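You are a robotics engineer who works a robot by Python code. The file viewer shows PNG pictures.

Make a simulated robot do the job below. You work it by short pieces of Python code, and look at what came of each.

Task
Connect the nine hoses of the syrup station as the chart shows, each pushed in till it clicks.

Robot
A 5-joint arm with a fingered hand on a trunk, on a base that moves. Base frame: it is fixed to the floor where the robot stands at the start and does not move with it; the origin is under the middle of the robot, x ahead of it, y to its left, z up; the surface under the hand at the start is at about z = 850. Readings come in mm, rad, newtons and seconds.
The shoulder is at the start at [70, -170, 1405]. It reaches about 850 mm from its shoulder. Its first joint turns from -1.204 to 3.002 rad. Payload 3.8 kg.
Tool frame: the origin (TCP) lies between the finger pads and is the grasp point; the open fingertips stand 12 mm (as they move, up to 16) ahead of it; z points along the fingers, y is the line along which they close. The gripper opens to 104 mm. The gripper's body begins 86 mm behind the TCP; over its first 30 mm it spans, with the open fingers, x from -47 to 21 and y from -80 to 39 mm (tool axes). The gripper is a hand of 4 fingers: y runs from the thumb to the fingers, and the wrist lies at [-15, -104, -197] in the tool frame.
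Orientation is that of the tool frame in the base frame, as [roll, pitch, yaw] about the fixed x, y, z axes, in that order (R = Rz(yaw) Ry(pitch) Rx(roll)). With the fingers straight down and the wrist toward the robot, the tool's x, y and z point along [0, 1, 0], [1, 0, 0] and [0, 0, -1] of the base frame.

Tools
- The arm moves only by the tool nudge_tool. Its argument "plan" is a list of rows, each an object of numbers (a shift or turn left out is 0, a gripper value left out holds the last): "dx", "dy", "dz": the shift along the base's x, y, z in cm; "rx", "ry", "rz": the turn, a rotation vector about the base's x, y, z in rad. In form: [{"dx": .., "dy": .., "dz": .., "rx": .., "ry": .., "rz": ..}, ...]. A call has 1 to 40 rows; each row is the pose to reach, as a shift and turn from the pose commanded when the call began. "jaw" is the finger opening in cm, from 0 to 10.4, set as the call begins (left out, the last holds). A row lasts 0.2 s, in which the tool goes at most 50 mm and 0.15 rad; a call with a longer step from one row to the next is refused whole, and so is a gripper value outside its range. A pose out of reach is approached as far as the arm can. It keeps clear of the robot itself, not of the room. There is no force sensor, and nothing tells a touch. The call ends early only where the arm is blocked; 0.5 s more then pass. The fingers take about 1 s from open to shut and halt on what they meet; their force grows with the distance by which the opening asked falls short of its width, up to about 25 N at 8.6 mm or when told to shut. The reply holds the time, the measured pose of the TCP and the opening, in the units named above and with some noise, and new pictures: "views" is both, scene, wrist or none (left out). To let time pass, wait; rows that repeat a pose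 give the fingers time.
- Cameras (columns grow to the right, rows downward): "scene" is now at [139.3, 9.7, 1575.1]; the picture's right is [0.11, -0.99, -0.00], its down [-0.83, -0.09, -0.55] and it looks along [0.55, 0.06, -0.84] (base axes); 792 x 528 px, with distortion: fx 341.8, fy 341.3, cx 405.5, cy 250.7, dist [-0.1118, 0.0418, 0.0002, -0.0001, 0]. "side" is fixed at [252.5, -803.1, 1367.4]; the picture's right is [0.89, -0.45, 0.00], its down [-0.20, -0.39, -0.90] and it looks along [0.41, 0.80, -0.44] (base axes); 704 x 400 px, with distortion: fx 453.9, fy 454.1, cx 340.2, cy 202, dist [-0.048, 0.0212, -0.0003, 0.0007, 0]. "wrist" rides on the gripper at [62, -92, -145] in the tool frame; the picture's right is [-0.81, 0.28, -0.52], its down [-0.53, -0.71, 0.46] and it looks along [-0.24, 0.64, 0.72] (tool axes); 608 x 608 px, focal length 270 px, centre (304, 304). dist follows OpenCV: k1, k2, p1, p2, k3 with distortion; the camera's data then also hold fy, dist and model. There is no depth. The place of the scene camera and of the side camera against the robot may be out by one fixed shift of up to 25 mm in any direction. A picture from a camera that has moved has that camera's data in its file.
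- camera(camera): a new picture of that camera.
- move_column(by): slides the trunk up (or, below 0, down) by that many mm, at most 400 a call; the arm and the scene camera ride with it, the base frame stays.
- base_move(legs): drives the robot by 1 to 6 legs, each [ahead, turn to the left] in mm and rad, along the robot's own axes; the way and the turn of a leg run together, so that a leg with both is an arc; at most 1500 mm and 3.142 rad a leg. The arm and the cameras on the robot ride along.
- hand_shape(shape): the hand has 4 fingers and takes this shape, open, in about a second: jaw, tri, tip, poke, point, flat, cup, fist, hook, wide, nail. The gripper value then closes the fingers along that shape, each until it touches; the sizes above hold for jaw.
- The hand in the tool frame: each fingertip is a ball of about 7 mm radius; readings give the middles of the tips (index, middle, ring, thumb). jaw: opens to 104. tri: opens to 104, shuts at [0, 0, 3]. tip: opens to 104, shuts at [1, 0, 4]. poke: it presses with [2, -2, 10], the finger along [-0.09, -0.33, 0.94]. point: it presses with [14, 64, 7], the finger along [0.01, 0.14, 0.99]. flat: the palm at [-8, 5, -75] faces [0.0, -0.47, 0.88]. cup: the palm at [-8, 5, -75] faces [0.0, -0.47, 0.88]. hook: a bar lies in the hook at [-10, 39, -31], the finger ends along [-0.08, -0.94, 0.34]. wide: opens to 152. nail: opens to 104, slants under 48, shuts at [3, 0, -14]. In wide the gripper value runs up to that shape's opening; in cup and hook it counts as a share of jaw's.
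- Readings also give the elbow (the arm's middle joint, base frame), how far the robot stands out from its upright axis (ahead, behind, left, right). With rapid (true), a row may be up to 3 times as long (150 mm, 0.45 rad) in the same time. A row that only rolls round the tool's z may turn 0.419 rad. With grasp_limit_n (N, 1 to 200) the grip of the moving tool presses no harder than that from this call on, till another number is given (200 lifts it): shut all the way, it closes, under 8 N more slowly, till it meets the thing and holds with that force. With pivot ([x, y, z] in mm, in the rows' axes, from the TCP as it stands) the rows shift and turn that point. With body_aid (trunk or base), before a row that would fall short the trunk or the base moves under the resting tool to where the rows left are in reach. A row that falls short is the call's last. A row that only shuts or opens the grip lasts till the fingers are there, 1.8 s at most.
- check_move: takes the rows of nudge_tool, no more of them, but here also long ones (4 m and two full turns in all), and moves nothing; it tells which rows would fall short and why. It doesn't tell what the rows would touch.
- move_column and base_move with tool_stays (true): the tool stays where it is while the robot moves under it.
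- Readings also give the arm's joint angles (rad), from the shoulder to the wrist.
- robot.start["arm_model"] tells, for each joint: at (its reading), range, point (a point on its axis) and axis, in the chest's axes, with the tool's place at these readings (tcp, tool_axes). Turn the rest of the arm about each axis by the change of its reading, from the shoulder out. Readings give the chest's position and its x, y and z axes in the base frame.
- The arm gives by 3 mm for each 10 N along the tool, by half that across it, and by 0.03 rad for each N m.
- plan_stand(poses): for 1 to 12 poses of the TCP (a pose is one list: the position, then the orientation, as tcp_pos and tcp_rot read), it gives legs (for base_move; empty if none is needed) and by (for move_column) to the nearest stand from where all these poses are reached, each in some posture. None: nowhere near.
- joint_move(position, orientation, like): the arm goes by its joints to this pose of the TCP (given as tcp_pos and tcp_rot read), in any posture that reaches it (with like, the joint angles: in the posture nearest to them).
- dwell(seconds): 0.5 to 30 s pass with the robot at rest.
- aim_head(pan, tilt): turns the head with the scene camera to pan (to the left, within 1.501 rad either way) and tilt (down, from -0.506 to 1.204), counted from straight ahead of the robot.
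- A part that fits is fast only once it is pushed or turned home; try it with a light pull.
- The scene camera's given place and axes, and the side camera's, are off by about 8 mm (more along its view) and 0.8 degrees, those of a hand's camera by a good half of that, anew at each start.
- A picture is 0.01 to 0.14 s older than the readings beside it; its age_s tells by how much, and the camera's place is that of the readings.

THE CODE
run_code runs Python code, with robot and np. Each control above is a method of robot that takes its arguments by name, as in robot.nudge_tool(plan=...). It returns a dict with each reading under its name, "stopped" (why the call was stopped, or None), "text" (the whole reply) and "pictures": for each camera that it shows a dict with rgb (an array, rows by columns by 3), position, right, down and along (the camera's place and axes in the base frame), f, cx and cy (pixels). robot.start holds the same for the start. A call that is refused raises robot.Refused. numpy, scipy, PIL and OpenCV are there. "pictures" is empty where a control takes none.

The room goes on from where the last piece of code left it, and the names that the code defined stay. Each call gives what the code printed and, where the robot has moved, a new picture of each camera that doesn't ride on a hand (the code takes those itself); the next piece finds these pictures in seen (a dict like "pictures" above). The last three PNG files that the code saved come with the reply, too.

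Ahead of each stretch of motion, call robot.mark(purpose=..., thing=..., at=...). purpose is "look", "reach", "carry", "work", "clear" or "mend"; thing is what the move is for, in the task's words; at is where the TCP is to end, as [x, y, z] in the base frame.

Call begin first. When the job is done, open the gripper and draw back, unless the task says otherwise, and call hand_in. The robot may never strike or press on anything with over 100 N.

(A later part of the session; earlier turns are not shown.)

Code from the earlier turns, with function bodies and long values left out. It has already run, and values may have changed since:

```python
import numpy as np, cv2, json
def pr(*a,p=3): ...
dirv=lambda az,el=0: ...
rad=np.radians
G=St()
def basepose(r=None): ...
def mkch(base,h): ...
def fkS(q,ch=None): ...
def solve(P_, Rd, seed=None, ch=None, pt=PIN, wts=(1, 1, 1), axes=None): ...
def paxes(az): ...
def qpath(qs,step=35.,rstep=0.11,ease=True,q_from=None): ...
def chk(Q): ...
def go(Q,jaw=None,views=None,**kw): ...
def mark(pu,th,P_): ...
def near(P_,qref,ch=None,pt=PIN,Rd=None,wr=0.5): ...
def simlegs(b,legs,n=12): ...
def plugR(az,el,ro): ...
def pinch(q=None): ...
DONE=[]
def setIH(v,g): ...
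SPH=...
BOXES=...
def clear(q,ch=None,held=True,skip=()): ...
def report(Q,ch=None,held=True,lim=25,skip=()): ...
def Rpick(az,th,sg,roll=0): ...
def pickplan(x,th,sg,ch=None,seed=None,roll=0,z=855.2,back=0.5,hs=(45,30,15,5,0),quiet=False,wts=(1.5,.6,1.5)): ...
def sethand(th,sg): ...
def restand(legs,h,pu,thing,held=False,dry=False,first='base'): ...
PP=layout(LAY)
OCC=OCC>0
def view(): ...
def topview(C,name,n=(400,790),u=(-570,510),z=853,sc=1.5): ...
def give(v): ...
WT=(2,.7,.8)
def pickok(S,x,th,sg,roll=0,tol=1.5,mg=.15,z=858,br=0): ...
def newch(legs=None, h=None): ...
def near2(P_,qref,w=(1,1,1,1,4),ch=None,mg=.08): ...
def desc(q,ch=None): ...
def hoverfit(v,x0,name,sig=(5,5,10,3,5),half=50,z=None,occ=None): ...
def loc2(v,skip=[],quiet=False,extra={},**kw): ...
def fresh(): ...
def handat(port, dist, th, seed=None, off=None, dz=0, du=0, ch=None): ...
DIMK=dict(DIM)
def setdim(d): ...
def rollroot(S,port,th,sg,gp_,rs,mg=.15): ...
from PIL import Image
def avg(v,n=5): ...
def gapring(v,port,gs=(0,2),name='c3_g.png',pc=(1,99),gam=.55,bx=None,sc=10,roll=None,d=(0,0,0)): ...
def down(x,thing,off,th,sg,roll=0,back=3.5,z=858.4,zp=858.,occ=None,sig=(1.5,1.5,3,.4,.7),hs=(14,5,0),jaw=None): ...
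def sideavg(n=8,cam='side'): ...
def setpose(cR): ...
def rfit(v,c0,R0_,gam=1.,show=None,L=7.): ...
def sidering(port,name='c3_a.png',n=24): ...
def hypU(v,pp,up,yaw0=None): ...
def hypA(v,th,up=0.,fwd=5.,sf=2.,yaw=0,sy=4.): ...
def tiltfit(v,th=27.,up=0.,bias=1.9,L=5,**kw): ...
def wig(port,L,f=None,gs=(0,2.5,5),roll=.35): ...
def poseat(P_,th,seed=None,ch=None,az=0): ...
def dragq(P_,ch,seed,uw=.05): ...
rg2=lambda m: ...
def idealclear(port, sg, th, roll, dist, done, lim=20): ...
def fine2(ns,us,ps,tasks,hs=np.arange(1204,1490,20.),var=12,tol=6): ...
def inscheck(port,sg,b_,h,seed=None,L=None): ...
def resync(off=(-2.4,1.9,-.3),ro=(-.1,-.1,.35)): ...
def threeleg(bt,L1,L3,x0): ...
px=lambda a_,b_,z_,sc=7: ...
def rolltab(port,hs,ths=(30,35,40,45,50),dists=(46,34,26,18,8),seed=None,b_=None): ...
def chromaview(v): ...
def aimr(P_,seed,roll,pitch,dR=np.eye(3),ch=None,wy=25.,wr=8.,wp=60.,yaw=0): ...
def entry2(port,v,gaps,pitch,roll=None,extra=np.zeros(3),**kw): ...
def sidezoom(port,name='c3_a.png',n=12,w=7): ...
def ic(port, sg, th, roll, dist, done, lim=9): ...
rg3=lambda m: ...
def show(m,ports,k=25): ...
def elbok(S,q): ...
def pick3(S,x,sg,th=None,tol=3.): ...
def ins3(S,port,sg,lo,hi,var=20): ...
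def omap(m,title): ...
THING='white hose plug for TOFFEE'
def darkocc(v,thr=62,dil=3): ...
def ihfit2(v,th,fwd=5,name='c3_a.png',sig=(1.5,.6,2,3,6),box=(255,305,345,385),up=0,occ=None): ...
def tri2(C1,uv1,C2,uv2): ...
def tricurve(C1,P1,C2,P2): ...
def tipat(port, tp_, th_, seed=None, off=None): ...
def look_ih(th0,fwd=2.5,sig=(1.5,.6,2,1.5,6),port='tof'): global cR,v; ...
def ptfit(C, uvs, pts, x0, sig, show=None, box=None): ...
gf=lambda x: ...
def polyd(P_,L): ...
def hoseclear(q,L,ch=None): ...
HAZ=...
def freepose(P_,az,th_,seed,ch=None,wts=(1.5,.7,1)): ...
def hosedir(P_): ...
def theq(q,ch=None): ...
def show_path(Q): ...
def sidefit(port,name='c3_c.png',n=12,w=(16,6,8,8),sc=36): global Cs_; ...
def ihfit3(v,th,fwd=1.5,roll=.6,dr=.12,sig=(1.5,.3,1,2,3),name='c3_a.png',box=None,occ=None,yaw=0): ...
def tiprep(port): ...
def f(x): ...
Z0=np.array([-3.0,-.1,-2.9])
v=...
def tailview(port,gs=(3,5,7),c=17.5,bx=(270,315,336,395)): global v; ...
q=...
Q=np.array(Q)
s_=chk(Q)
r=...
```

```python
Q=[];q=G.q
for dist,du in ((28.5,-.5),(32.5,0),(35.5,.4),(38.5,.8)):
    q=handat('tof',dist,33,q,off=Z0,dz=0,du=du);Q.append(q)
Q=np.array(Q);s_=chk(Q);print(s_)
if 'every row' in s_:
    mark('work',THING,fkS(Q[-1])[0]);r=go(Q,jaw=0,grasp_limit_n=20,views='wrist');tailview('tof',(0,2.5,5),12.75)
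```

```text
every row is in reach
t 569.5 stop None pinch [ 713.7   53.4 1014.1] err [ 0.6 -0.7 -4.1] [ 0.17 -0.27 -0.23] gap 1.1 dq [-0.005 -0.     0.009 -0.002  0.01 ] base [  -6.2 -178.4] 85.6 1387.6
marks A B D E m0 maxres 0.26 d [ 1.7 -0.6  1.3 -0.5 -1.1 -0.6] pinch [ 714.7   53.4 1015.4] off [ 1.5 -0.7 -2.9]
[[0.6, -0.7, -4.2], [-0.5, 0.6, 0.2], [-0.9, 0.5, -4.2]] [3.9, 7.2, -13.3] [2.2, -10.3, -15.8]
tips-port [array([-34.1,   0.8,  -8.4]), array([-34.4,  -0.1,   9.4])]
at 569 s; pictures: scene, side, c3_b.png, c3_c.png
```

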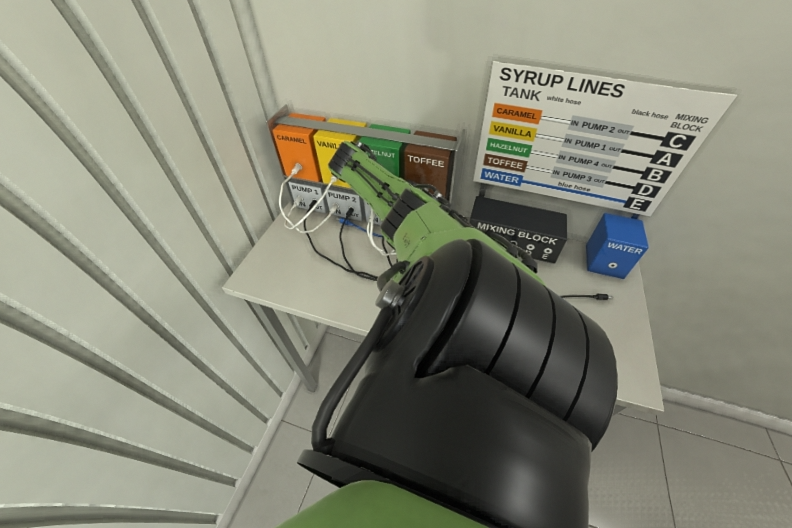

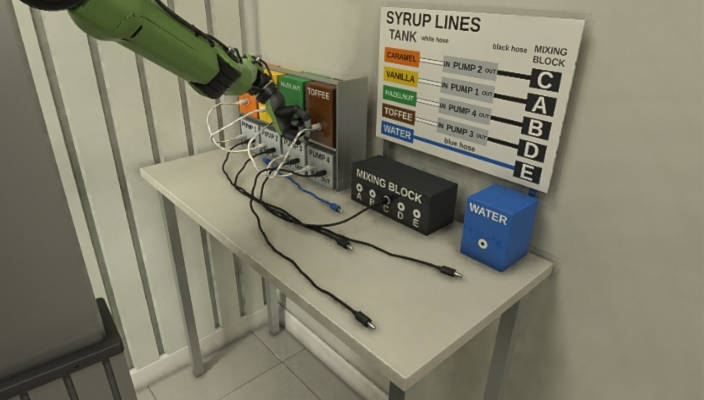

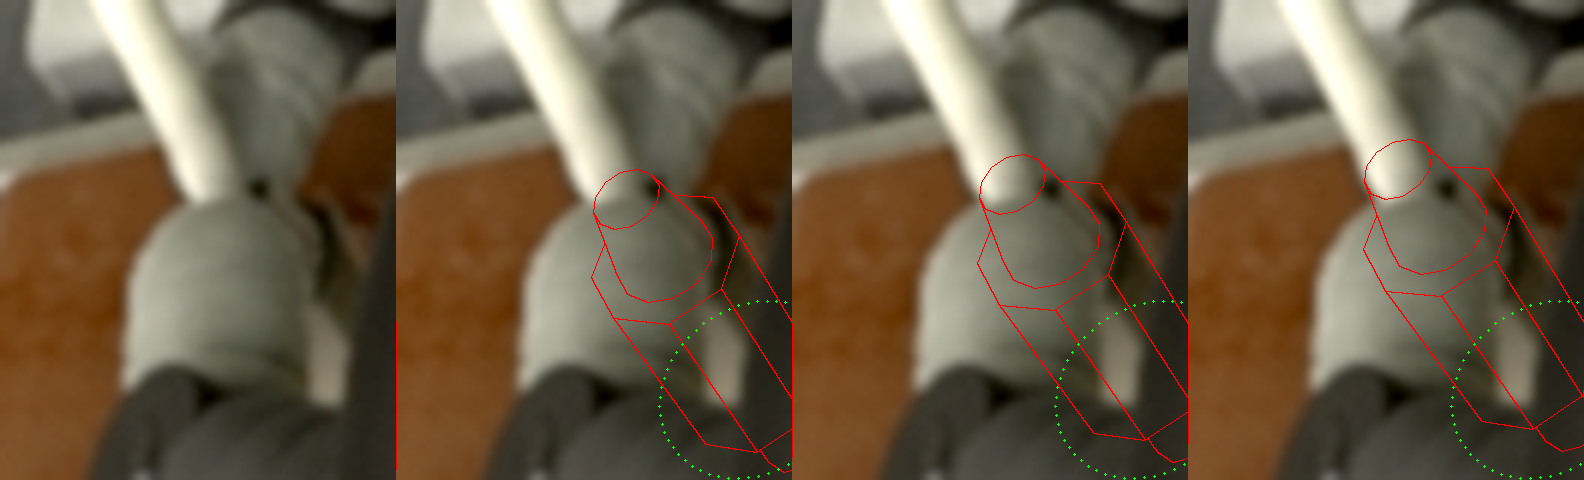

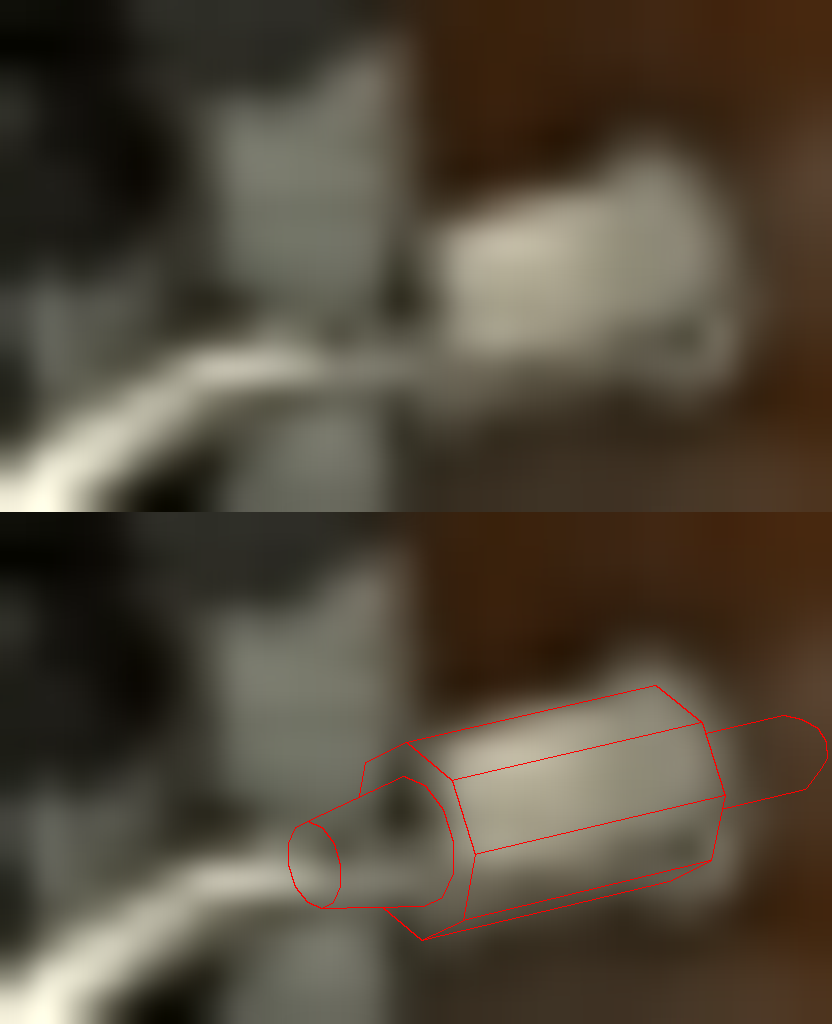

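```python
DONE.append('tof')
TOF=np.array([[713,53,1015],[693,53,1008],[672,50,985],[655,44,950],[638,42,912],[632,51,897]],float)
qu=handat('tof',35,33,G.q,off=Z0);P0=pinch(qu)
q1=near(P0+[-4,14,1],qu,wr=1);q2=near(P0+[-12,19,26],q1,wr=.3);q3=near(P0+[-30,15,70],q2,wr=.1)
Q=np.array([qu,qu]+list(qpath([q1,q2,q3],step=17,q_from=qu,ease=False)))
for q in Q: print(desc(q).split('az')[0],hoseclear(q,HAZ),hoseclear(q,TOF))
report(Q,held=False,lim=15,skip=['tof']);print(chk(Q))
```

```text
q [ 0.5   0.87  0.71 -1.6  -1.17] pinch [ 717.   53. 1018.]  (17, 'palm') (0, 'itip')
q [ 0.5   0.87  0.71 -1.6  -1.17] pinch [ 717.   53. 1018.]  (17, 'palm') (0, 'itip')
q [ 0.52  0.86  0.73 -1.6  -1.18] pinch [ 713.   67. 1019.]  (8, 'rmcp') (8, 'itip')
q [ 0.54  0.86  0.75 -1.65 -1.18] pinch [ 709.   72. 1033.]  (8, 'rmcp') (12, 'itip')
q [ 0.55  0.87  0.77 -1.72 -1.18] pinch [ 704.   72. 1047.]  (18, 'rmcp') (20, 'itip')
q [ 0.58  0.88  0.78 -1.78 -1.18] pinch [ 698.   72. 1061.]  (30, 'rmcp') (28, 'idip')
q [ 0.6   0.89  0.79 -1.84 -1.18] pinch [ 693.   71. 1075.]  (43, 'rmcp') (38, 'idip')
q [ 0.62  0.9   0.8  -1.9  -1.17] pinch [ 687.   68. 1088.]  (56, 'rmcp') (49, 'idip')
clear haz/rmcp:7@3 rack/rpip:9@1 rack/rdip:11@0 | margin 0.1
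every row is in reach
at 569 s; pictures: scene, side
```

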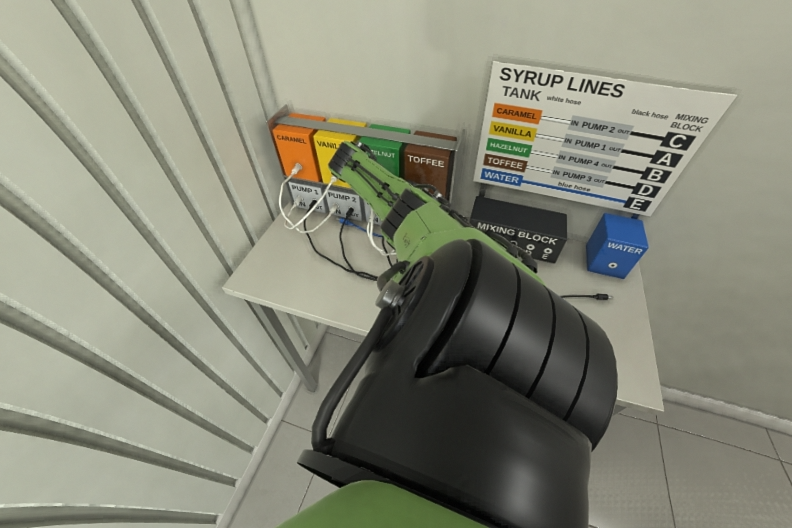

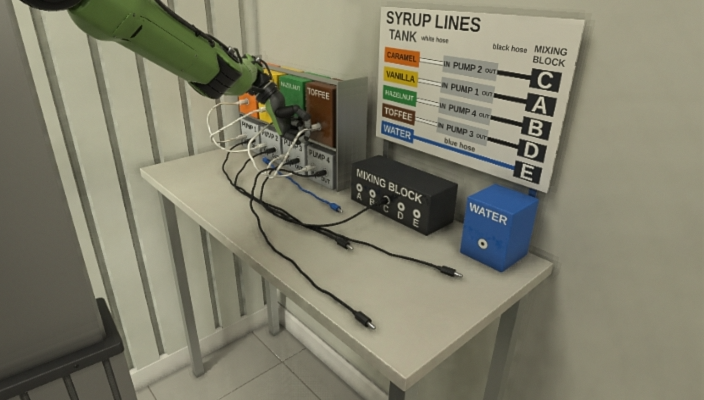

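```python
mark('clear','white hose plug in TOFFEE',fkS(Q[-1])[0]);r=go(Q,jaw=2.4,grasp_limit_n=200,views='wrist');v=avg(loc2(view()),2)
Image.fromarray(v['C']['rgb']).resize((912,912)).save('c3_a.png')
Cs_=sideavg(6);seen['side']['rgb']=seen['side']['rgb'];im=topview(Cs_,None,n=(400,790),u=(-570,320),sc=1.6,z=855);Image.fromarray(im).save('c3_b.png')
```

```text
t 571.6 stop None pinch [ 684.3   67.8 1086.9] err [-2.3 -0.5 -1.3] [-0.06 -0.14 -0.07] gap 24.6 dq [-0.008 -0.004  0.013 -0.009  0.007] base [  -6.2 -178.4] 85.6 1387.6
marks A B D p2b maxres 0.08 d [ 0.5 -0.9  0.3 -1.8 -0.7  0.4] pinch [ 684.8   68.6 1085.7] off [-1.8  0.3 -2.6]
at 572 s; pictures: scene, side, c3_a.png, c3_b.png
```

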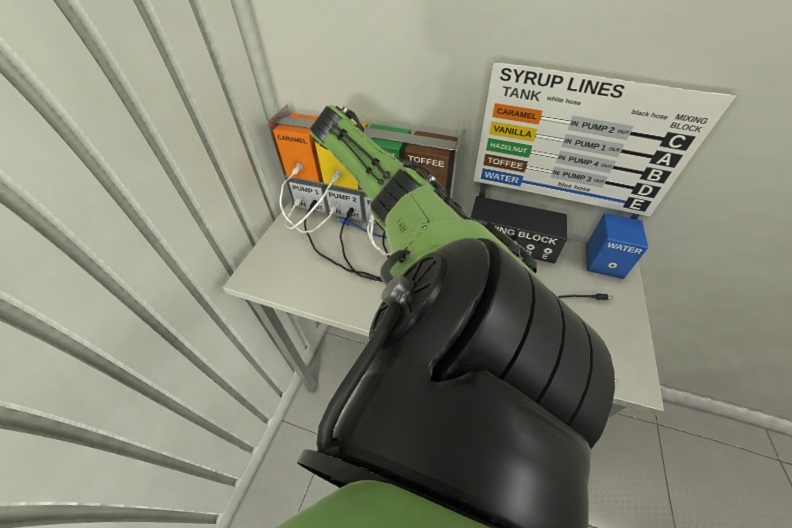

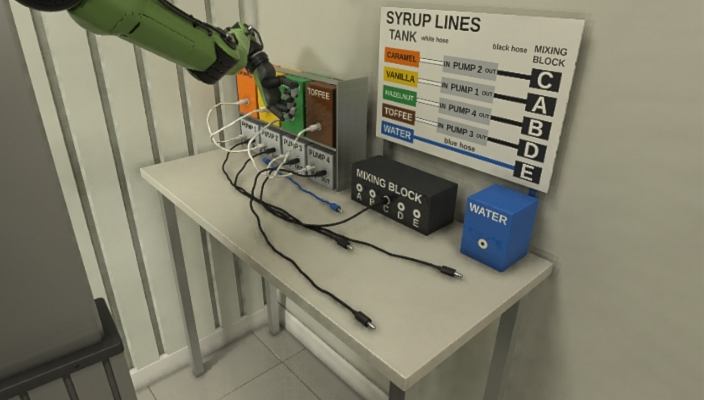

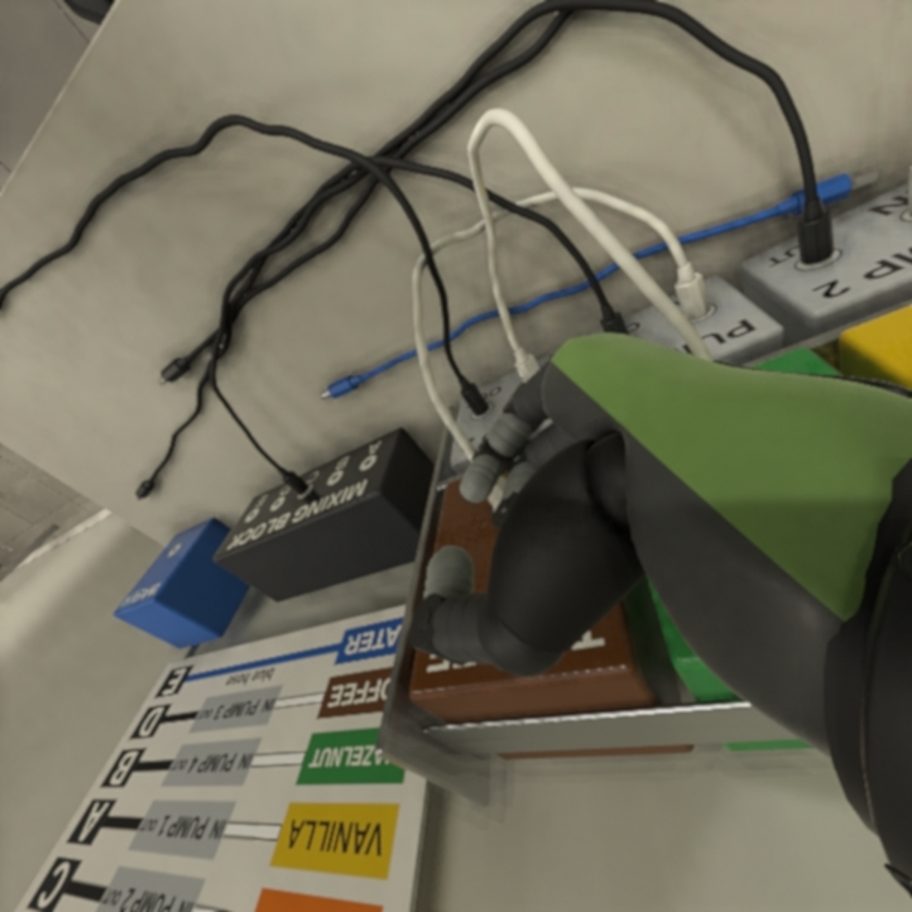

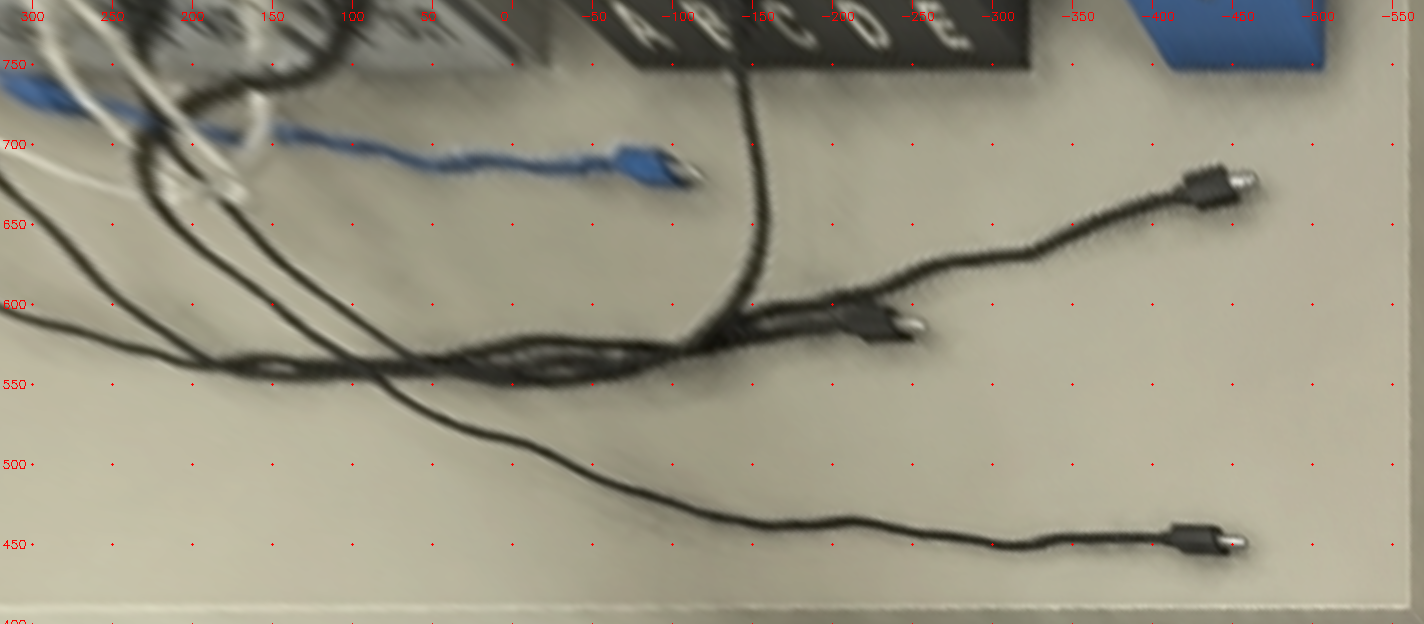

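```python
setdim(DIMK);xk=np.array([673,-437,-78.])
for ro in (-5,-12,-20,-28,-36,-44):
    print('thumb-up',ro,[idealclear('D',-1,th_,-ro,d_,DONE,lim=8) for th_,d_ in ((36,34),(36,28),(50,19),(51,9),(32,30))])
Sg=np.array([[n_,u_,rad(hd),h] for n_ in range(-90,111,20) for u_ in range(-520,-299,20) for hd in range(40,101,4) for h in range(1109,1420,20)])
okp=pick3(Sg,xk,-1,46,tol=3.5);print(okp.sum())
key={tuple(s[:3]) for s in Sg[okp]};m=np.array([tuple(s[:3]) in key for s in Sg]);S2=Sg[m]
pts=((51,-22),(51,-5),(40,-3),(32,-3),(32,14),(42,14));rs=np.arange(-56,8,7.)*-1;Rg=np.full((len(S2),len(pts)),np.nan);idx=np.arange(len(S2))
for j,(th_,g_) in enumerate(pts):
    ra,qa=rollroot(S2[idx],'D',th_,-1,g_,rs);Rg[idx,j]=ra;mm=~np.isnan(ra)&(qa[:,2]>.55)&elbok(S2[idx],qa)&(ra<-13)&(ra>-40);idx=idx[mm]
print(len(idx));seenb={}
for i in idx: seenb.setdefault(tuple(S2[i,:3]),[]).append(i)
for k,L in seenb.items():
    hp=Sg[okp&(Sg[:,:3]==k).all(1),3];i=min(L,key=lambda i:np.abs(S2[i,3]-hp).min())
    if np.abs(S2[i,3]-hp).min()<=20: print(k[:2],round(np.degrees(k[2])),'pick',hp,'ins',S2[L,3].min(),S2[L,3].max(),S2[i,3],Rg[i].round())
```

```text
thumb-up -5 [[], [(6, 'block', 'rpip'), (7, 'C', 'idip')], [(6, 'C', 'idip'), (7, 'block', 'rpip')], [(-2, 'block', 'rpip'), (4, 'C', 'imid')], [(5, 'block', 'rpip'), (7, 'C', 'idip')]]
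thumb-up -12 [[], [(6, 'block', 'rpip')], [(7, 'block', 'rpip')], [(-2, 'block', 'rpip')], [(5, 'block', 'rpip')]]
thumb-up -20 [[], [(6, 'block', 'rpip')], [(7, 'block', 'rpip')], [(-2, 'block', 'rpip')], [(5, 'block', 'rpip')]]
thumb-up -28 [[], [(6, 'block', 'rpip')], [(7, 'block', 'rpip'), (7, 'table', 'cam')], [(-2, 'block', 'rpip'), (5, 'table', 'cam')], [(5, 'block', 'rpip')]]
thumb-up -36 [[], [(6, 'block', 'rpip')], [(-8, 'table', 'cam'), (7, 'block', 'rpip')], [(-10, 'table', 'cam'), (-2, 'block', 'rpip')], [(5, 'block', 'rpip')]]
thumb-up -44 [[(2, 'table', 'cam')], [(2, 'table', 'cam'), (6, 'block', 'rpip')], [(-22, 'table', 'cam'), (7, 'block', 'rpip')], [(-24, 'table', 'cam'), (-2, 'block', 'rpip')], [(5, 'block', 'rpip')]]
1865
48
(np.float64(-50.0), np.float64(-520.0)) 68 pick [1169. 1189. 1209.] ins 1129.0 1149.0 1149.0 [-22. -18. -28. -38. -31. -21.]
(np.float64(-50.0), np.float64(-500.0)) 68 pick [1209. 1229.] ins 1169.0 1189.0 1189.0 [-18. -15. -25. -36. -29. -19.]
(np.float64(-30.0), np.float64(-520.0)) 68 pick [1169. 1189. 1209.] ins 1149.0 1209.0 1169.0 [-18. -15. -24. -32. -27. -19.]
(np.float64(-30.0), np.float64(-500.0)) 64 pick [1169.] ins 1109.0 1149.0 1149.0 [-24. -21. -31. -40. -34. -25.]
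(np.float64(-30.0), np.float64(-480.0)) 64 pick [1169. 1189. 1209.] ins 1149.0 1189.0 1169.0 [-20. -16. -26. -35. -28. -19.]
(np.float64(-30.0), np.float64(-460.0)) 64 pick [1209. 1229.] ins 1229.0 1229.0 1229.0 [-17. -13. -26. -39. -31. -19.]
(np.float64(-30.0), np.float64(-440.0)) 60 pick [1189. 1209.] ins 1149.0 1169.0 1169.0 [-22. -17. -28. -39. -31. -21.]
(np.float64(-10.0), np.float64(-480.0)) 64 pick [1189. 1209.] ins 1209.0 1229.0 1209.0 [-17. -13. -24. -34. -28. -19.]
(np.float64(-10.0), np.float64(-460.0)) 60 pick [1169.] ins 1129.0 1169.0 1169.0 [-22. -19. -29. -38. -32. -23.]
(np.float64(-10.0), np.float64(-440.0)) 60 pick [1189. 1209.] ins 1189.0 1209.0 1189.0 [-18. -14. -24. -34. -27. -18.]
(np.float64(-10.0), np.float64(-420.0)) 56 pick [1149. 1169.] ins 1129.0 1149.0 1149.0 [-24. -20. -29. -40. -32. -22.]
(np.float64(-10.0), np.float64(-400.0)) 56 pick [1189. 1209.] ins 1169.0 1189.0 1189.0 [-20. -16. -27. -40. -31. -20.]
(np.float64(10.0), np.float64(-420.0)) 56 pick [1169.] ins 1149.0 1189.0 1169.0 [-20. -17. -26. -35. -28. -20.]
(np.float64(10.0), np.float64(-400.0)) 56 pick [1189. 1209.] ins 1229.0 1229.0 1229.0 [-18. -14. -27. -40. -33. -20.]
(np.float64(10.0), np.float64(-380.0)) 52 pick [1149. 1169.] ins 1149.0 1149.0 1149.0 [-21. -17. -26. -35. -26. -18.]
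(np.float64(10.0), np.float64(-360.0)) 52 pick [1189. 1209.] ins 1189.0 1189.0 1189.0 [-18. -13. -24. -36. -27. -16.]
(np.float64(10.0), np.float64(-320.0)) 48 pick [1189. 1209.] ins 1169.0 1169.0 1169.0 [-20. -13. -25. -40. -26. -13.]
(np.float64(30.0), np.float64(-380.0)) 52 pick [1169.] ins 1169.0 1189.0 1169.0 [-18. -14. -22. -31. -23. -16.]
(np.float64(30.0), np.float64(-340.0)) 48 pick [1169. 1189.] ins 1169.0 1169.0 1169.0 [-20. -16. -26. -37. -27. -17.]
(np.float64(50.0), np.float64(-320.0)) 44 pick [1149.] ins 1149.0 1149.0 1149.0 [-24. -18. -27. -40. -28. -19.]
at 572 s; pictures: none, as the robot has not moved
```

```python
def insok(S,port,sg,lo,hi,pts=None,var=24):
    pts=pts or (((51,-22),(51,-5),(36,-3),(33,12)) if sg<0 else ((31,-25),(30,-10),(24,-3),(22,12)));rs=np.arange(lo-14,hi+15,7.)*sg
    R=np.full((len(S),len(pts)),np.nan);idx=np.arange(len(S))
    for j,(th_,g_) in enumerate(pts):
        if not len(idx): break
        ra,qa=rollroot(S[idx],port,th_,sg,g_,rs);R[idx,j]=ra;m=(ra>=lo)&(ra<=hi)&(qa[:,2]>.52)&elbok(S[idx],qa);idx=idx[m]
    ok=np.zeros(len(S),bool);ok[idx]=np.ptp(R[idx],axis=1)<=var;return ok,R
def hrange(S,ok):
    if not ok.any(): return '-'
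    hd=np.unique(np.degrees(S[ok,2]).round());gs=np.split(hd,np.nonzero(np.diff(hd)>4.5)[0]+1)
    return ','.join('%d..%d'%(g_[0],g_[-1]) for g_ in gs)
for nb,ub in ((-10,-440),(10,-420),(-30,-520),(-10,-480),(30,-380),(-30,-440),(50,-320)):
    S_=np.array([[nb,ub,rad(hd),h] for hd in range(-20,131,4) for h in range(1089,1490,20)])
    print((nb,ub),'blueR',hrange(S_,pick3(S_,[686,-88,-94],-1,44,tol=5)),'| W',hrange(S_,insok(S_,'W',-1,-25,55)[0]),'| blueL',hrange(S_,pick3(S_,[520,-330,100],1,28,tol=4)),'| E',hrange(S_,insok(S_,'E',1,20,55)[0]),'| K4R',hrange(S_,pick3(S_,[452,-430,-90],-1,44,tol=6)),'| B',hrange(S_,insok(S_,'B',-1,20,58)[0]),'| K2R',hrange(S_,pick3(S_,[587,-228,-90],-1,44,tol=5)),'| A',hrange(S_,insok(S_,'A',-1,20,58)[0]))
```

```text
(-10, -440) blueR 100..104 | W 4..36,56..100 | blueL 48..60 | E 24..60 | K4R 92..112 | B 32..72 | K2R 92..104 | A 40..76
(10, -420) blueR 96..100 | W 0..36,56..56,64..96 | blueL 48..56 | E 24..60 | K4R 96..120 | B 32..72,108..116 | K2R 92..104 | A 40..76,116..120
(-30, -520) blueR - | W 8..44,56..100 | blueL 20..72 | E 32..64 | K4R 96..108 | B 56..56,64..80 | K2R 96..104 | A -
(-10, -480) blueR 108..108 | W 8..44,52..104 | blueL 20..24,40..64 | E 28..64 | K4R 96..112 | B 40..72 | K2R 92..104 | A 48..48,56..80
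(30, -380) blueR 96..100 | W -4..28,68..80 | blueL 48..56 | E 20..56 | K4R 104..124 | B 24..68,100..120 | K2R 92..104 | A 36..72,104..116
(-30, -440) blueR 100..104 | W 4..32,64..92 | blueL 52..64 | E 24..60 | K4R 88..112 | B 40..68 | K2R 88..100 | A 48..76
(50, -320) blueR 88..100 | W -8..12,64..64 | blueL 40..52 | E 8..52 | K4R - | B 16..64,84..116 | K2R 88..104 | A 20..64,96..120
at 572 s; pictures: none, as the robot has not moved
```

```python
sethand(46,-1);OFFp=np.array([-3.,0.,-1.]);bt=(25,-388,52.5)
S_=np.array([[bt[0],bt[1],rad(bt[2]),1170]]);ra,qa=rollroot(S_,'D',40,-1,-3,np.arange(-56,8,7.)*-1);sD=qa[0];print(ra,sD)
for hd in (51.5,52.5,53.5):
    print(hd);rolltab('D',(1150,1170,1190),ths=(30,36,43,51),dists=(46,32,19,8),seed=sD,b_=(bt[0],bt[1],hd))
    for h in (1150,1170,1190):
        S_=np.array([[bt[0],bt[1],rad(hd),h]]);ok,qp,res=pickok(S_,xk,46,-1,-3,tol=9);ch=mkch(S_[0,:3],h)
        q,e,d=solve(np.r_[xk[:2],858]-5*dirv(rad(-78)),Rpick(-78,46,-1,-3),qp[0],ch,axes=paxes(rad(-78)),wts=WT);print('   pick',h,e.round(1),desc(q,ch))
```

```text
[-24.94] [-0.25  1.22  1.71 -0.07  0.56]
51.5
1150  | th30: -38 -45 -51 -57 | th36: -31 -37 -42 -46 | th43: -26 -30 -34 -37 | th51: -21 -24 -26 -29
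1170  | th30: -43 -49 -56 -62 | th36: -35 -40 -45 -50 | th43: -29 -32 -36 -40 | th51: -22 -25 -28 -30
1190  | th30: -48 -54 -61 -67 | th36: -39 -44 -49 -53 | th43: -31 -35 -39 -42 | th51: -23 -26 -29 -32
   pick 1150 [-0.1 -1.2  0.4] q [-0.09  1.01  2.02 -1.83  0.57] pinch [ 672. -432.  858.] az -77 el -1 roll -2 cam [ 542. -317.  907.] wrist [ 539. -344.  995.] elbow [ 434. -608.  968.]
   pick 1170 [-0.2 -2.9  0.9] q [-0.12  1.    2.   -1.77  0.61] pinch [ 672. -432.  858.] az -77 el -2 roll -2 cam [ 541. -320.  912.] wrist [ 540. -349.  999.] elbow [ 428. -611.  983.]
   pick 1190 [-0.4 -4.8  1.2] q [-0.15  0.98  1.97 -1.71  0.64] pinch [ 672. -432.  858.] az -76 el -4 roll -2 cam [ 541. -323.  916.] wrist [ 540. -354. 1003.] elbow [ 422. -614.  998.]
52.5
1150  | th30: -29 -37 -44 -50 | th36: -24 -30 -36 -41 | th43: -21 -25 -29 -33 | th51: -17 -19 -22 -25
1170  | th30: -36 -43 -49 -55 | th36: -30 -35 -40 -44 | th43: -24 -28 -32 -35 | th51: -18 -21 -24 -27
1190  | th30: -41 -48 -55 -61 | th36: -34 -38 -43 -48 | th43: -27 -30 -34 -37 | th51: -20 -22 -25 -28
   pick 1150 [ 0.   0.2 -0.1] q [-0.12  1.03  2.02 -1.85  0.6 ] pinch [ 672. -432.  858.] az -78 el 0 roll -2 cam [ 542. -315.  903.] wrist [ 539. -339.  992.] elbow [ 439. -606.  974.]
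   pick 1170 [-0.1 -1.6  0.4] q [-0.15  1.02  2.   -1.79  0.63] pinch [ 672. -432.  858.] az -77 el -1 roll -2 cam [ 542. -318.  908.] wrist [ 539. -345.  996.] elbow [ 433. -609.  989.]
   pick 1190 [-0.3 -3.5  0.9] q [-0.18  1.    1.97 -1.72  0.67] pinch [ 672. -432.  858.] az -77 el -3 roll -2 cam [ 541. -321.  913.] wrist [ 540. -350. 1000.] elbow [ 426. -612. 1004.]
53.5
1150  | th30: -17!  -8  -3  -1 | th36: -12!  -5  -2   1 | th43: -13 -19 -23 -27 | th51: -12 -15 -18 -21
1170  | th30: -28 -36 -43 -49 | th36: -23 -29 -34 -39 | th43: -19 -23 -27 -30 | th51: -15 -17 -20 -23
1190  | th30: -35 -41 -48 -54 | th36: -28 -33 -38 -43 | th43: -23 -26 -30 -33 | th51: -16 -19 -22 -24
   pick 1150 [ 0.1  1.7 -0.5] q [-0.14  1.05  2.02 -1.86  0.62] pinch [ 672. -432.  858.] az -78 el 1 roll -3 cam [ 543. -313.  900.] wrist [ 539. -335.  989.] elbow [ 443. -604.  980.]
   pick 1170 [-0.  -0.2  0. ] q [-0.17  1.04  1.99 -1.8   0.66] pinch [ 672. -432.  858.] az -77 el 0 roll -2 cam [ 542. -316.  904.] wrist [ 539. -341.  993.] elbow [ 437. -607.  995.]
   pick 1190 [-0.2 -2.2  0.5] q [-0.2   1.02  1.97 -1.74  0.69] pinch [ 672. -432.  858.] az -77 el -2 roll -2 cam [ 542. -318.  910.] wrist [ 540. -346.  997.] elbow [ 431. -610. 1010.]
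at 572 s; pictures: none, as the robot has not moved
```

```python
bt=(25,-388,53.8);hP=1176;chP=mkch([bt[0],bt[1],rad(bt[2])],hP)
qs=pickplan(xk,46,-1,ch=chP,seed=np.array([-.17,1.04,1.99,-1.8,.66]),roll=-3,z=858,back=5.5,hs=(40,0),wts=WT);qh=qs[0];print(desc(qh,chP));print(desc(qh))
legs=threeleg(bt,-30,-35,[.3,-150,-.8]);print(legs)
q1=near2(pinch(G.q)+[-50,12,12],G.q*.8+qh*.2,mg=.1);print(desc(q1))
Q=qpath([q1,qh],step=45,rstep=.13);report(Q,held=False,lim=40);print(len(Q),[hoseclear(q,HAZ)[0] for q in Q],chk(Q))
for q in Q[::3]: print(desc(q))
restand(legs,hP,'reach','x',dry=qh)
mx=[]
for b_ in simlegs(basepose()[0],legs):
    p_,R=fkS(qh,mkch(b_,basepose()[1]));P_=SPH[:,:3]@R.T+p_;mx.append([(P_[:,0]+SPH[:,3]).max(),(P_[:,1]+SPH[:,3]).max(),(P_[:,2]-SPH[:,3]).min()])
print(np.max(mx,0),np.min(mx,0),BOXES)
```

```text
pick q [-0.19  1.04  1.99 -1.79  0.68] err roll,pitch,yaw [-0.  -0.4  0.1] 0.01
q [-0.13  1.07  2.04 -1.91  0.6 ] pinch [ 672. -432.  898.] az -78 el 3 roll -3 cam [ 543. -311.  935.] wrist [ 538. -331. 1025.] elbow [ 449. -601. 1012.]
q [-0.13  1.07  2.04 -1.91  0.6 ] pinch [ 566.  125. 1110.] az -46 el 3 roll -3 cam [ 393.  160. 1147.] wrist [ 399.  141. 1236.] elbow [ 466. -136. 1224.]
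[[-30, np.float64(0.314)], [np.float64(-150.8), 0], [-35, np.float64(-0.869)]]
q [ 0.04  0.97  1.63 -1.91 -0.81] pinch [ 639.   82. 1099.] az -2 el 18 roll 60 cam [ 470.   98. 1159.] wrist [ 484.  178. 1203.] elbow [ 451. -105. 1198.]
clear rack/rpip:31@1 rack/rdip:34@0 | margin 0.1
18 [57, 59, 62, 65, 62, 60, 63, 69, 76, 84, 92, 99, 105, 108, 111, 114, 114, 115] every row is in reach
q [ 0.58  0.9   0.85 -1.9  -1.16] pinch [ 688.   68. 1090.] az -20 el -2 roll 78 cam [ 572.  145. 1205.] wrist [ 625.  217. 1225.] elbow [ 444.   -3. 1227.]
q [ 0.27  0.94  1.29 -1.91 -1.03] pinch [ 676.   74. 1096.] az -8 el 10 roll 72 cam [ 523.  121. 1179.] wrist [ 555.  202. 1209.] elbow [ 447.  -61. 1202.]
q [ 0.01  0.99  1.7  -1.91 -0.71] pinch [ 629.   87. 1102.] az -4 el 21 roll 55 cam [ 457.   97. 1156.] wrist [ 469.  173. 1208.] elbow [ 453. -112. 1201.]
q [-0.07  1.02  1.89 -1.91 -0.31] pinch [ 596.   99. 1108.] az -16 el 23 roll 35 cam [ 420.  103. 1146.] wrist [ 428.  156. 1221.] elbow [ 458. -127. 1209.]
q [-0.11  1.05  1.99 -1.91  0.09] pinch [ 575.  110. 1109.] az -30 el 18 roll 17 cam [ 398.  122. 1141.] wrist [ 406.  145. 1229.] elbow [ 462. -134. 1216.]
q [-0.13  1.07  2.03 -1.91  0.47] pinch [ 567.  121. 1109.] az -43 el 7 roll 1 cam [ 392.  149. 1144.] wrist [ 399.  141. 1235.] elbow [ 465. -136. 1222.]
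restand clear {'table': (40, 'tip2'), 'water': (31, 'ipip')} end [  24.92 -387.97] 53.8
[ 718.9   318.23 1101.34] [ 473.01 -275.61 1101.34] {'table': ((412, -557, 820), (900, 497, 850)), 'rack': ((748.8, -15, 850), (900, 482, 1165)), 'block': ((748.8, -326, 850), (850, -68, 950)), 'water': ((748.8, -510, 850), (850, -404, 1000)), 'back': ((850, -2000, 0), (1000, 2000, 2500)), 'left': ((-2000, 526, 0), (2000, 700, 2500))}
at 572 s; pictures: scene, side
```

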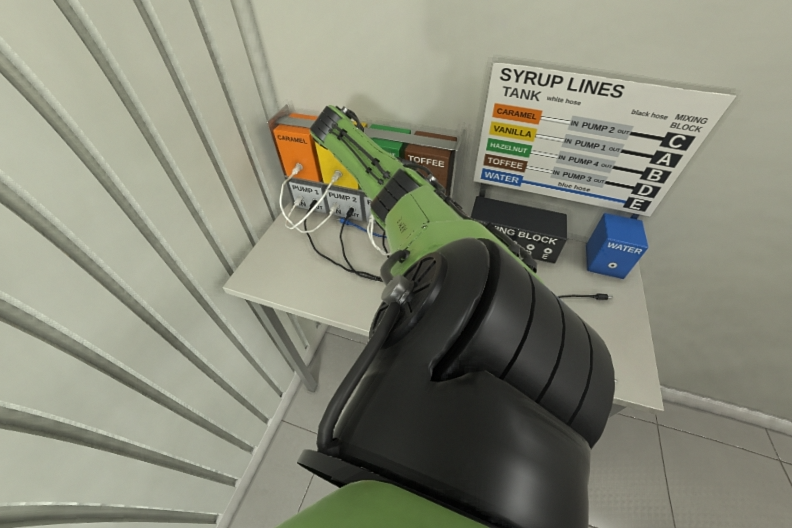

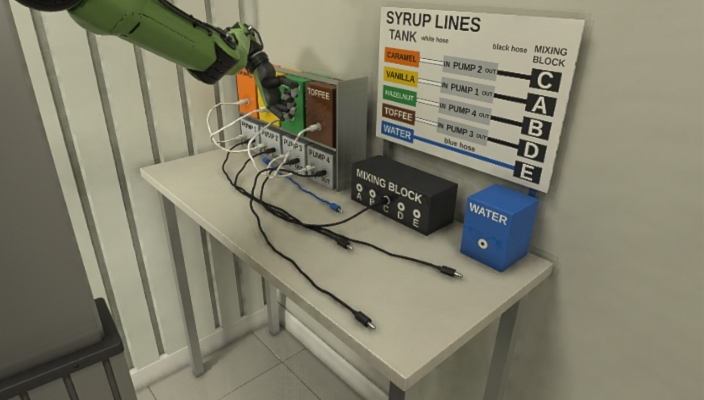

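```python
THING='black hose plug from PUMP 3 OUT for D'
mark('reach',THING,fkS(Q[-1])[0]);r=go(Q)
restand(legs,None,'reach',THING);newch(legs=True)
ch=mkch(basepose()[0],hP);print(desc(G.q,ch));cl=min(d.min() for k,d in clear(G.q,ch,False).items());print(cl)
if cl>20:
    restand(None,hP,'reach',THING);newch(h=hP);v=avg(fresh(),3)
    Image.fromarray(v['C']['rgb']).resize((912,912)).save('c3_b.png');x,g=hoverfit(v,xk,'c3_a.png',z=857.6,sig=(4,4,6,.4,1))
```

```text
t 576.1 stop None pinch [ 563.5  125.1 1106.3] err [-3.  -0.3 -3.4] [-0.03  0.56  0.19] gap 24.6 dq [ 0.005 -0.008  0.004 -0.003 -0.004] base [  -6.2 -178.4] 85.6 1387.6
restand clear {} end [  24.92 -387.97] 53.8
t 581.0 stop None pinch [ 669.5 -429.4 1106.7] err [  97.2 -558.9   -3. ] [  0.15   0.64 -32.04] gap 24.6 dq [ 0.011 -0.011  0.003 -0.01  -0.008] base [  -6.2 -178.4] 85.6 1387.6
stand [  24.6 -389.3] 53.88 1387.6 raw [  24.6 -389.3 1386.4]
q [-0.13  1.07  2.04 -1.91  0.6 ] pinch [ 672. -432.  898.] az -78 el 3 roll -3 cam [ 542. -312.  935.] wrist [ 537. -331. 1025.] elbow [ 449. -602. 1012.]
31.305503032726335
restand clear {'table': (40, 'tip2'), 'water': (31, 'ipip')} end [  24.62 -389.28] 53.9
t 583.9 stop None pinch [ 668.8 -427.9  896.6] err [  -2.9    4.1 -213.1] [ 0.45  0.48 -0.25] gap 24.6 dq [ 0.012 -0.013  0.004 -0.012 -0.008] base [  24.6 -389.3] 53.88 1387.6
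stand [  24.6 -389.3] 53.88 1175.3 raw [  24.2 -388.1 1175.3]
marks E lE maxres 1.53 d [ 0.2 -1.   0.2  1.8  0.1 -0.5] pinch [ 669.3 -428.6  896.5] off [-2.2  3.4 -0.8]
table fit [ 668.5 -439.3  -77.5  857.6    0.6    0.2] 350.1
at 584 s; pictures: scene, side, c3_b.png, c3_a.png
```

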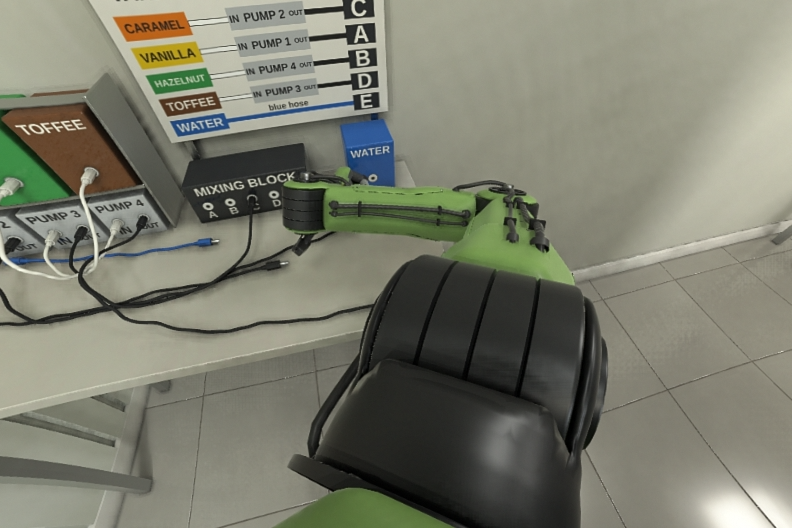

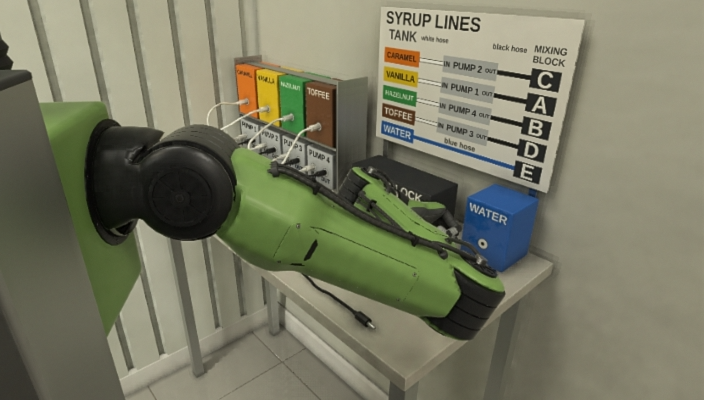

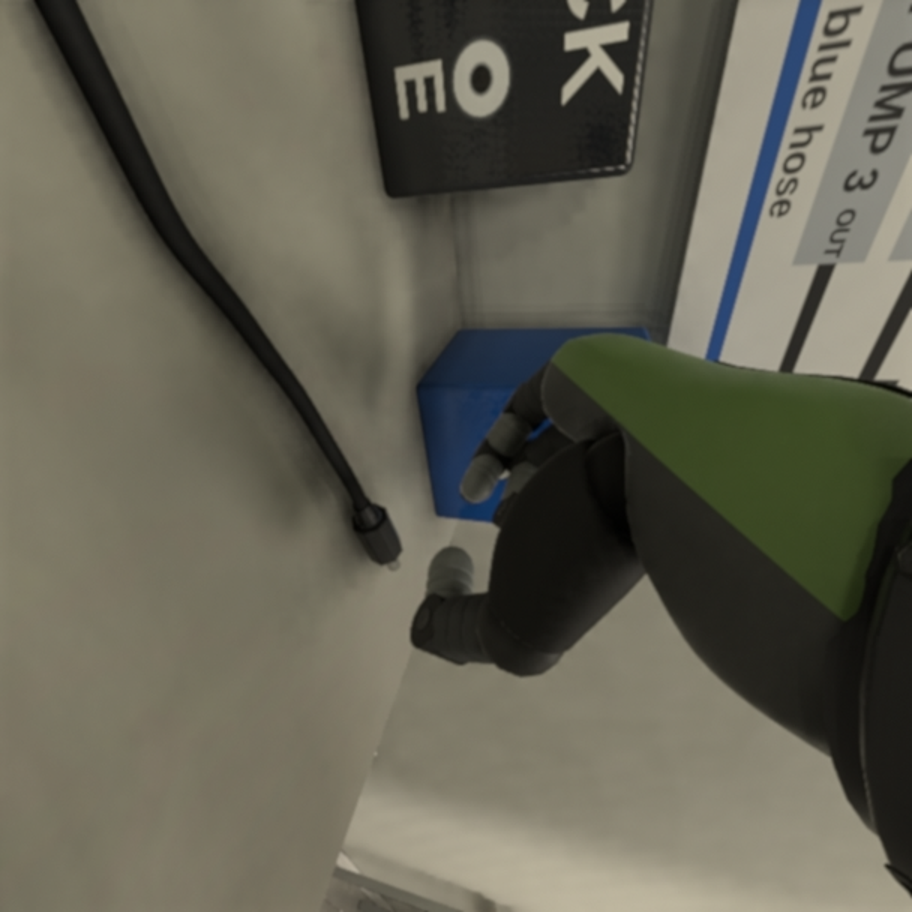

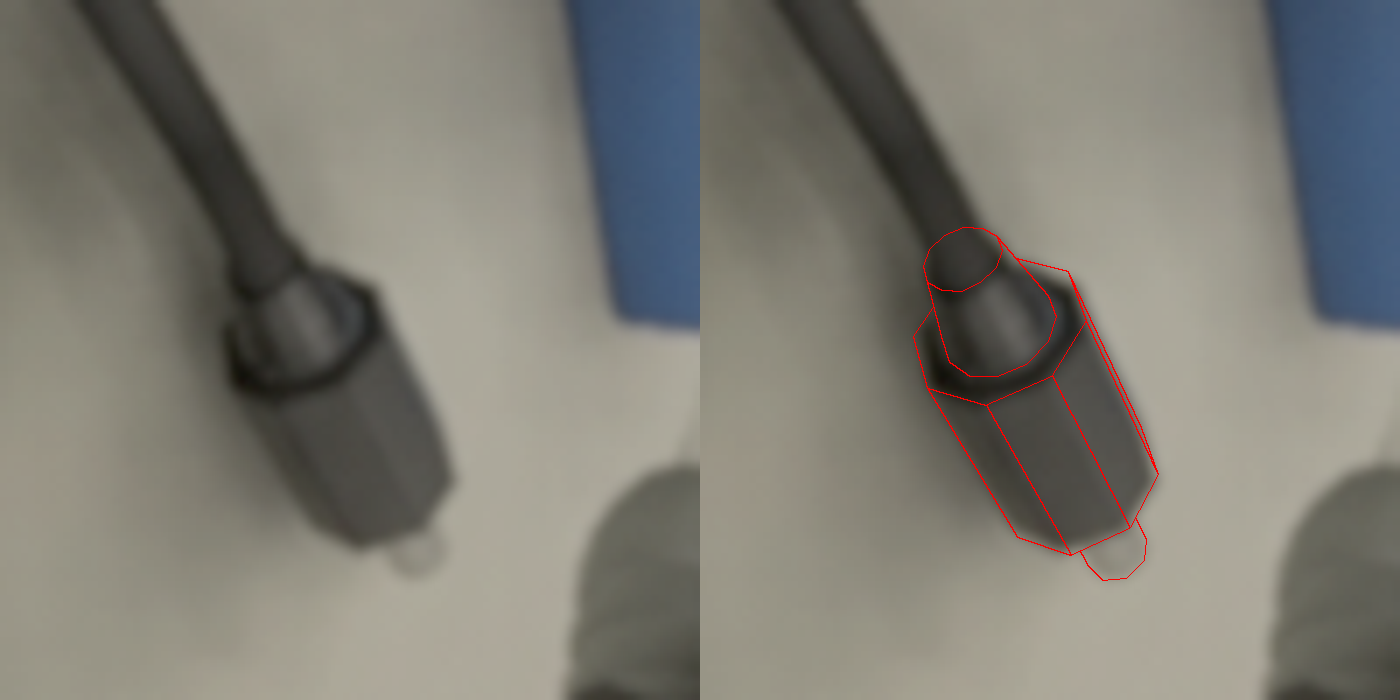

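```python
xk=x.copy();x,g,v=down(xk,THING,v['off'],46,-1,roll=-3,back=6.2,z=857.9,zp=857.6,occ=OCC,hs=(16,5,0))
```

```text
pick q [-0.21  1.05  2.   -1.79  0.69] err roll,pitch,yaw [ 0.   0.6 -0.1] 0.02
t 585.6 stop None pinch [ 666.6 -433.3  858. ] err [-2.9  3.4 -0.8] [ 0.31  0.48 -0.08] gap 24.5 dq [ 0.011 -0.014  0.003 -0.008 -0.011] base [  24.6 -389.3] 53.88 1175.3
marks lE maxres 0.02 d [ 0.1 -0.5  0.3  0.2 -0.1 -0.3] pinch [ 667.1 -432.4  858.2] off [-2.3  4.2 -0.5]
table fit [ 670.  -440.4  -78.   857.9    0.9    0.4] 273.5
tips z [860.2, 859.0] tips-plug (fwd,left,up) [-7.9  0.3  1.7] PIN-plug [-8.4 -1.1  0.3]
at 586 s; pictures: scene, side, c3_a.png
```

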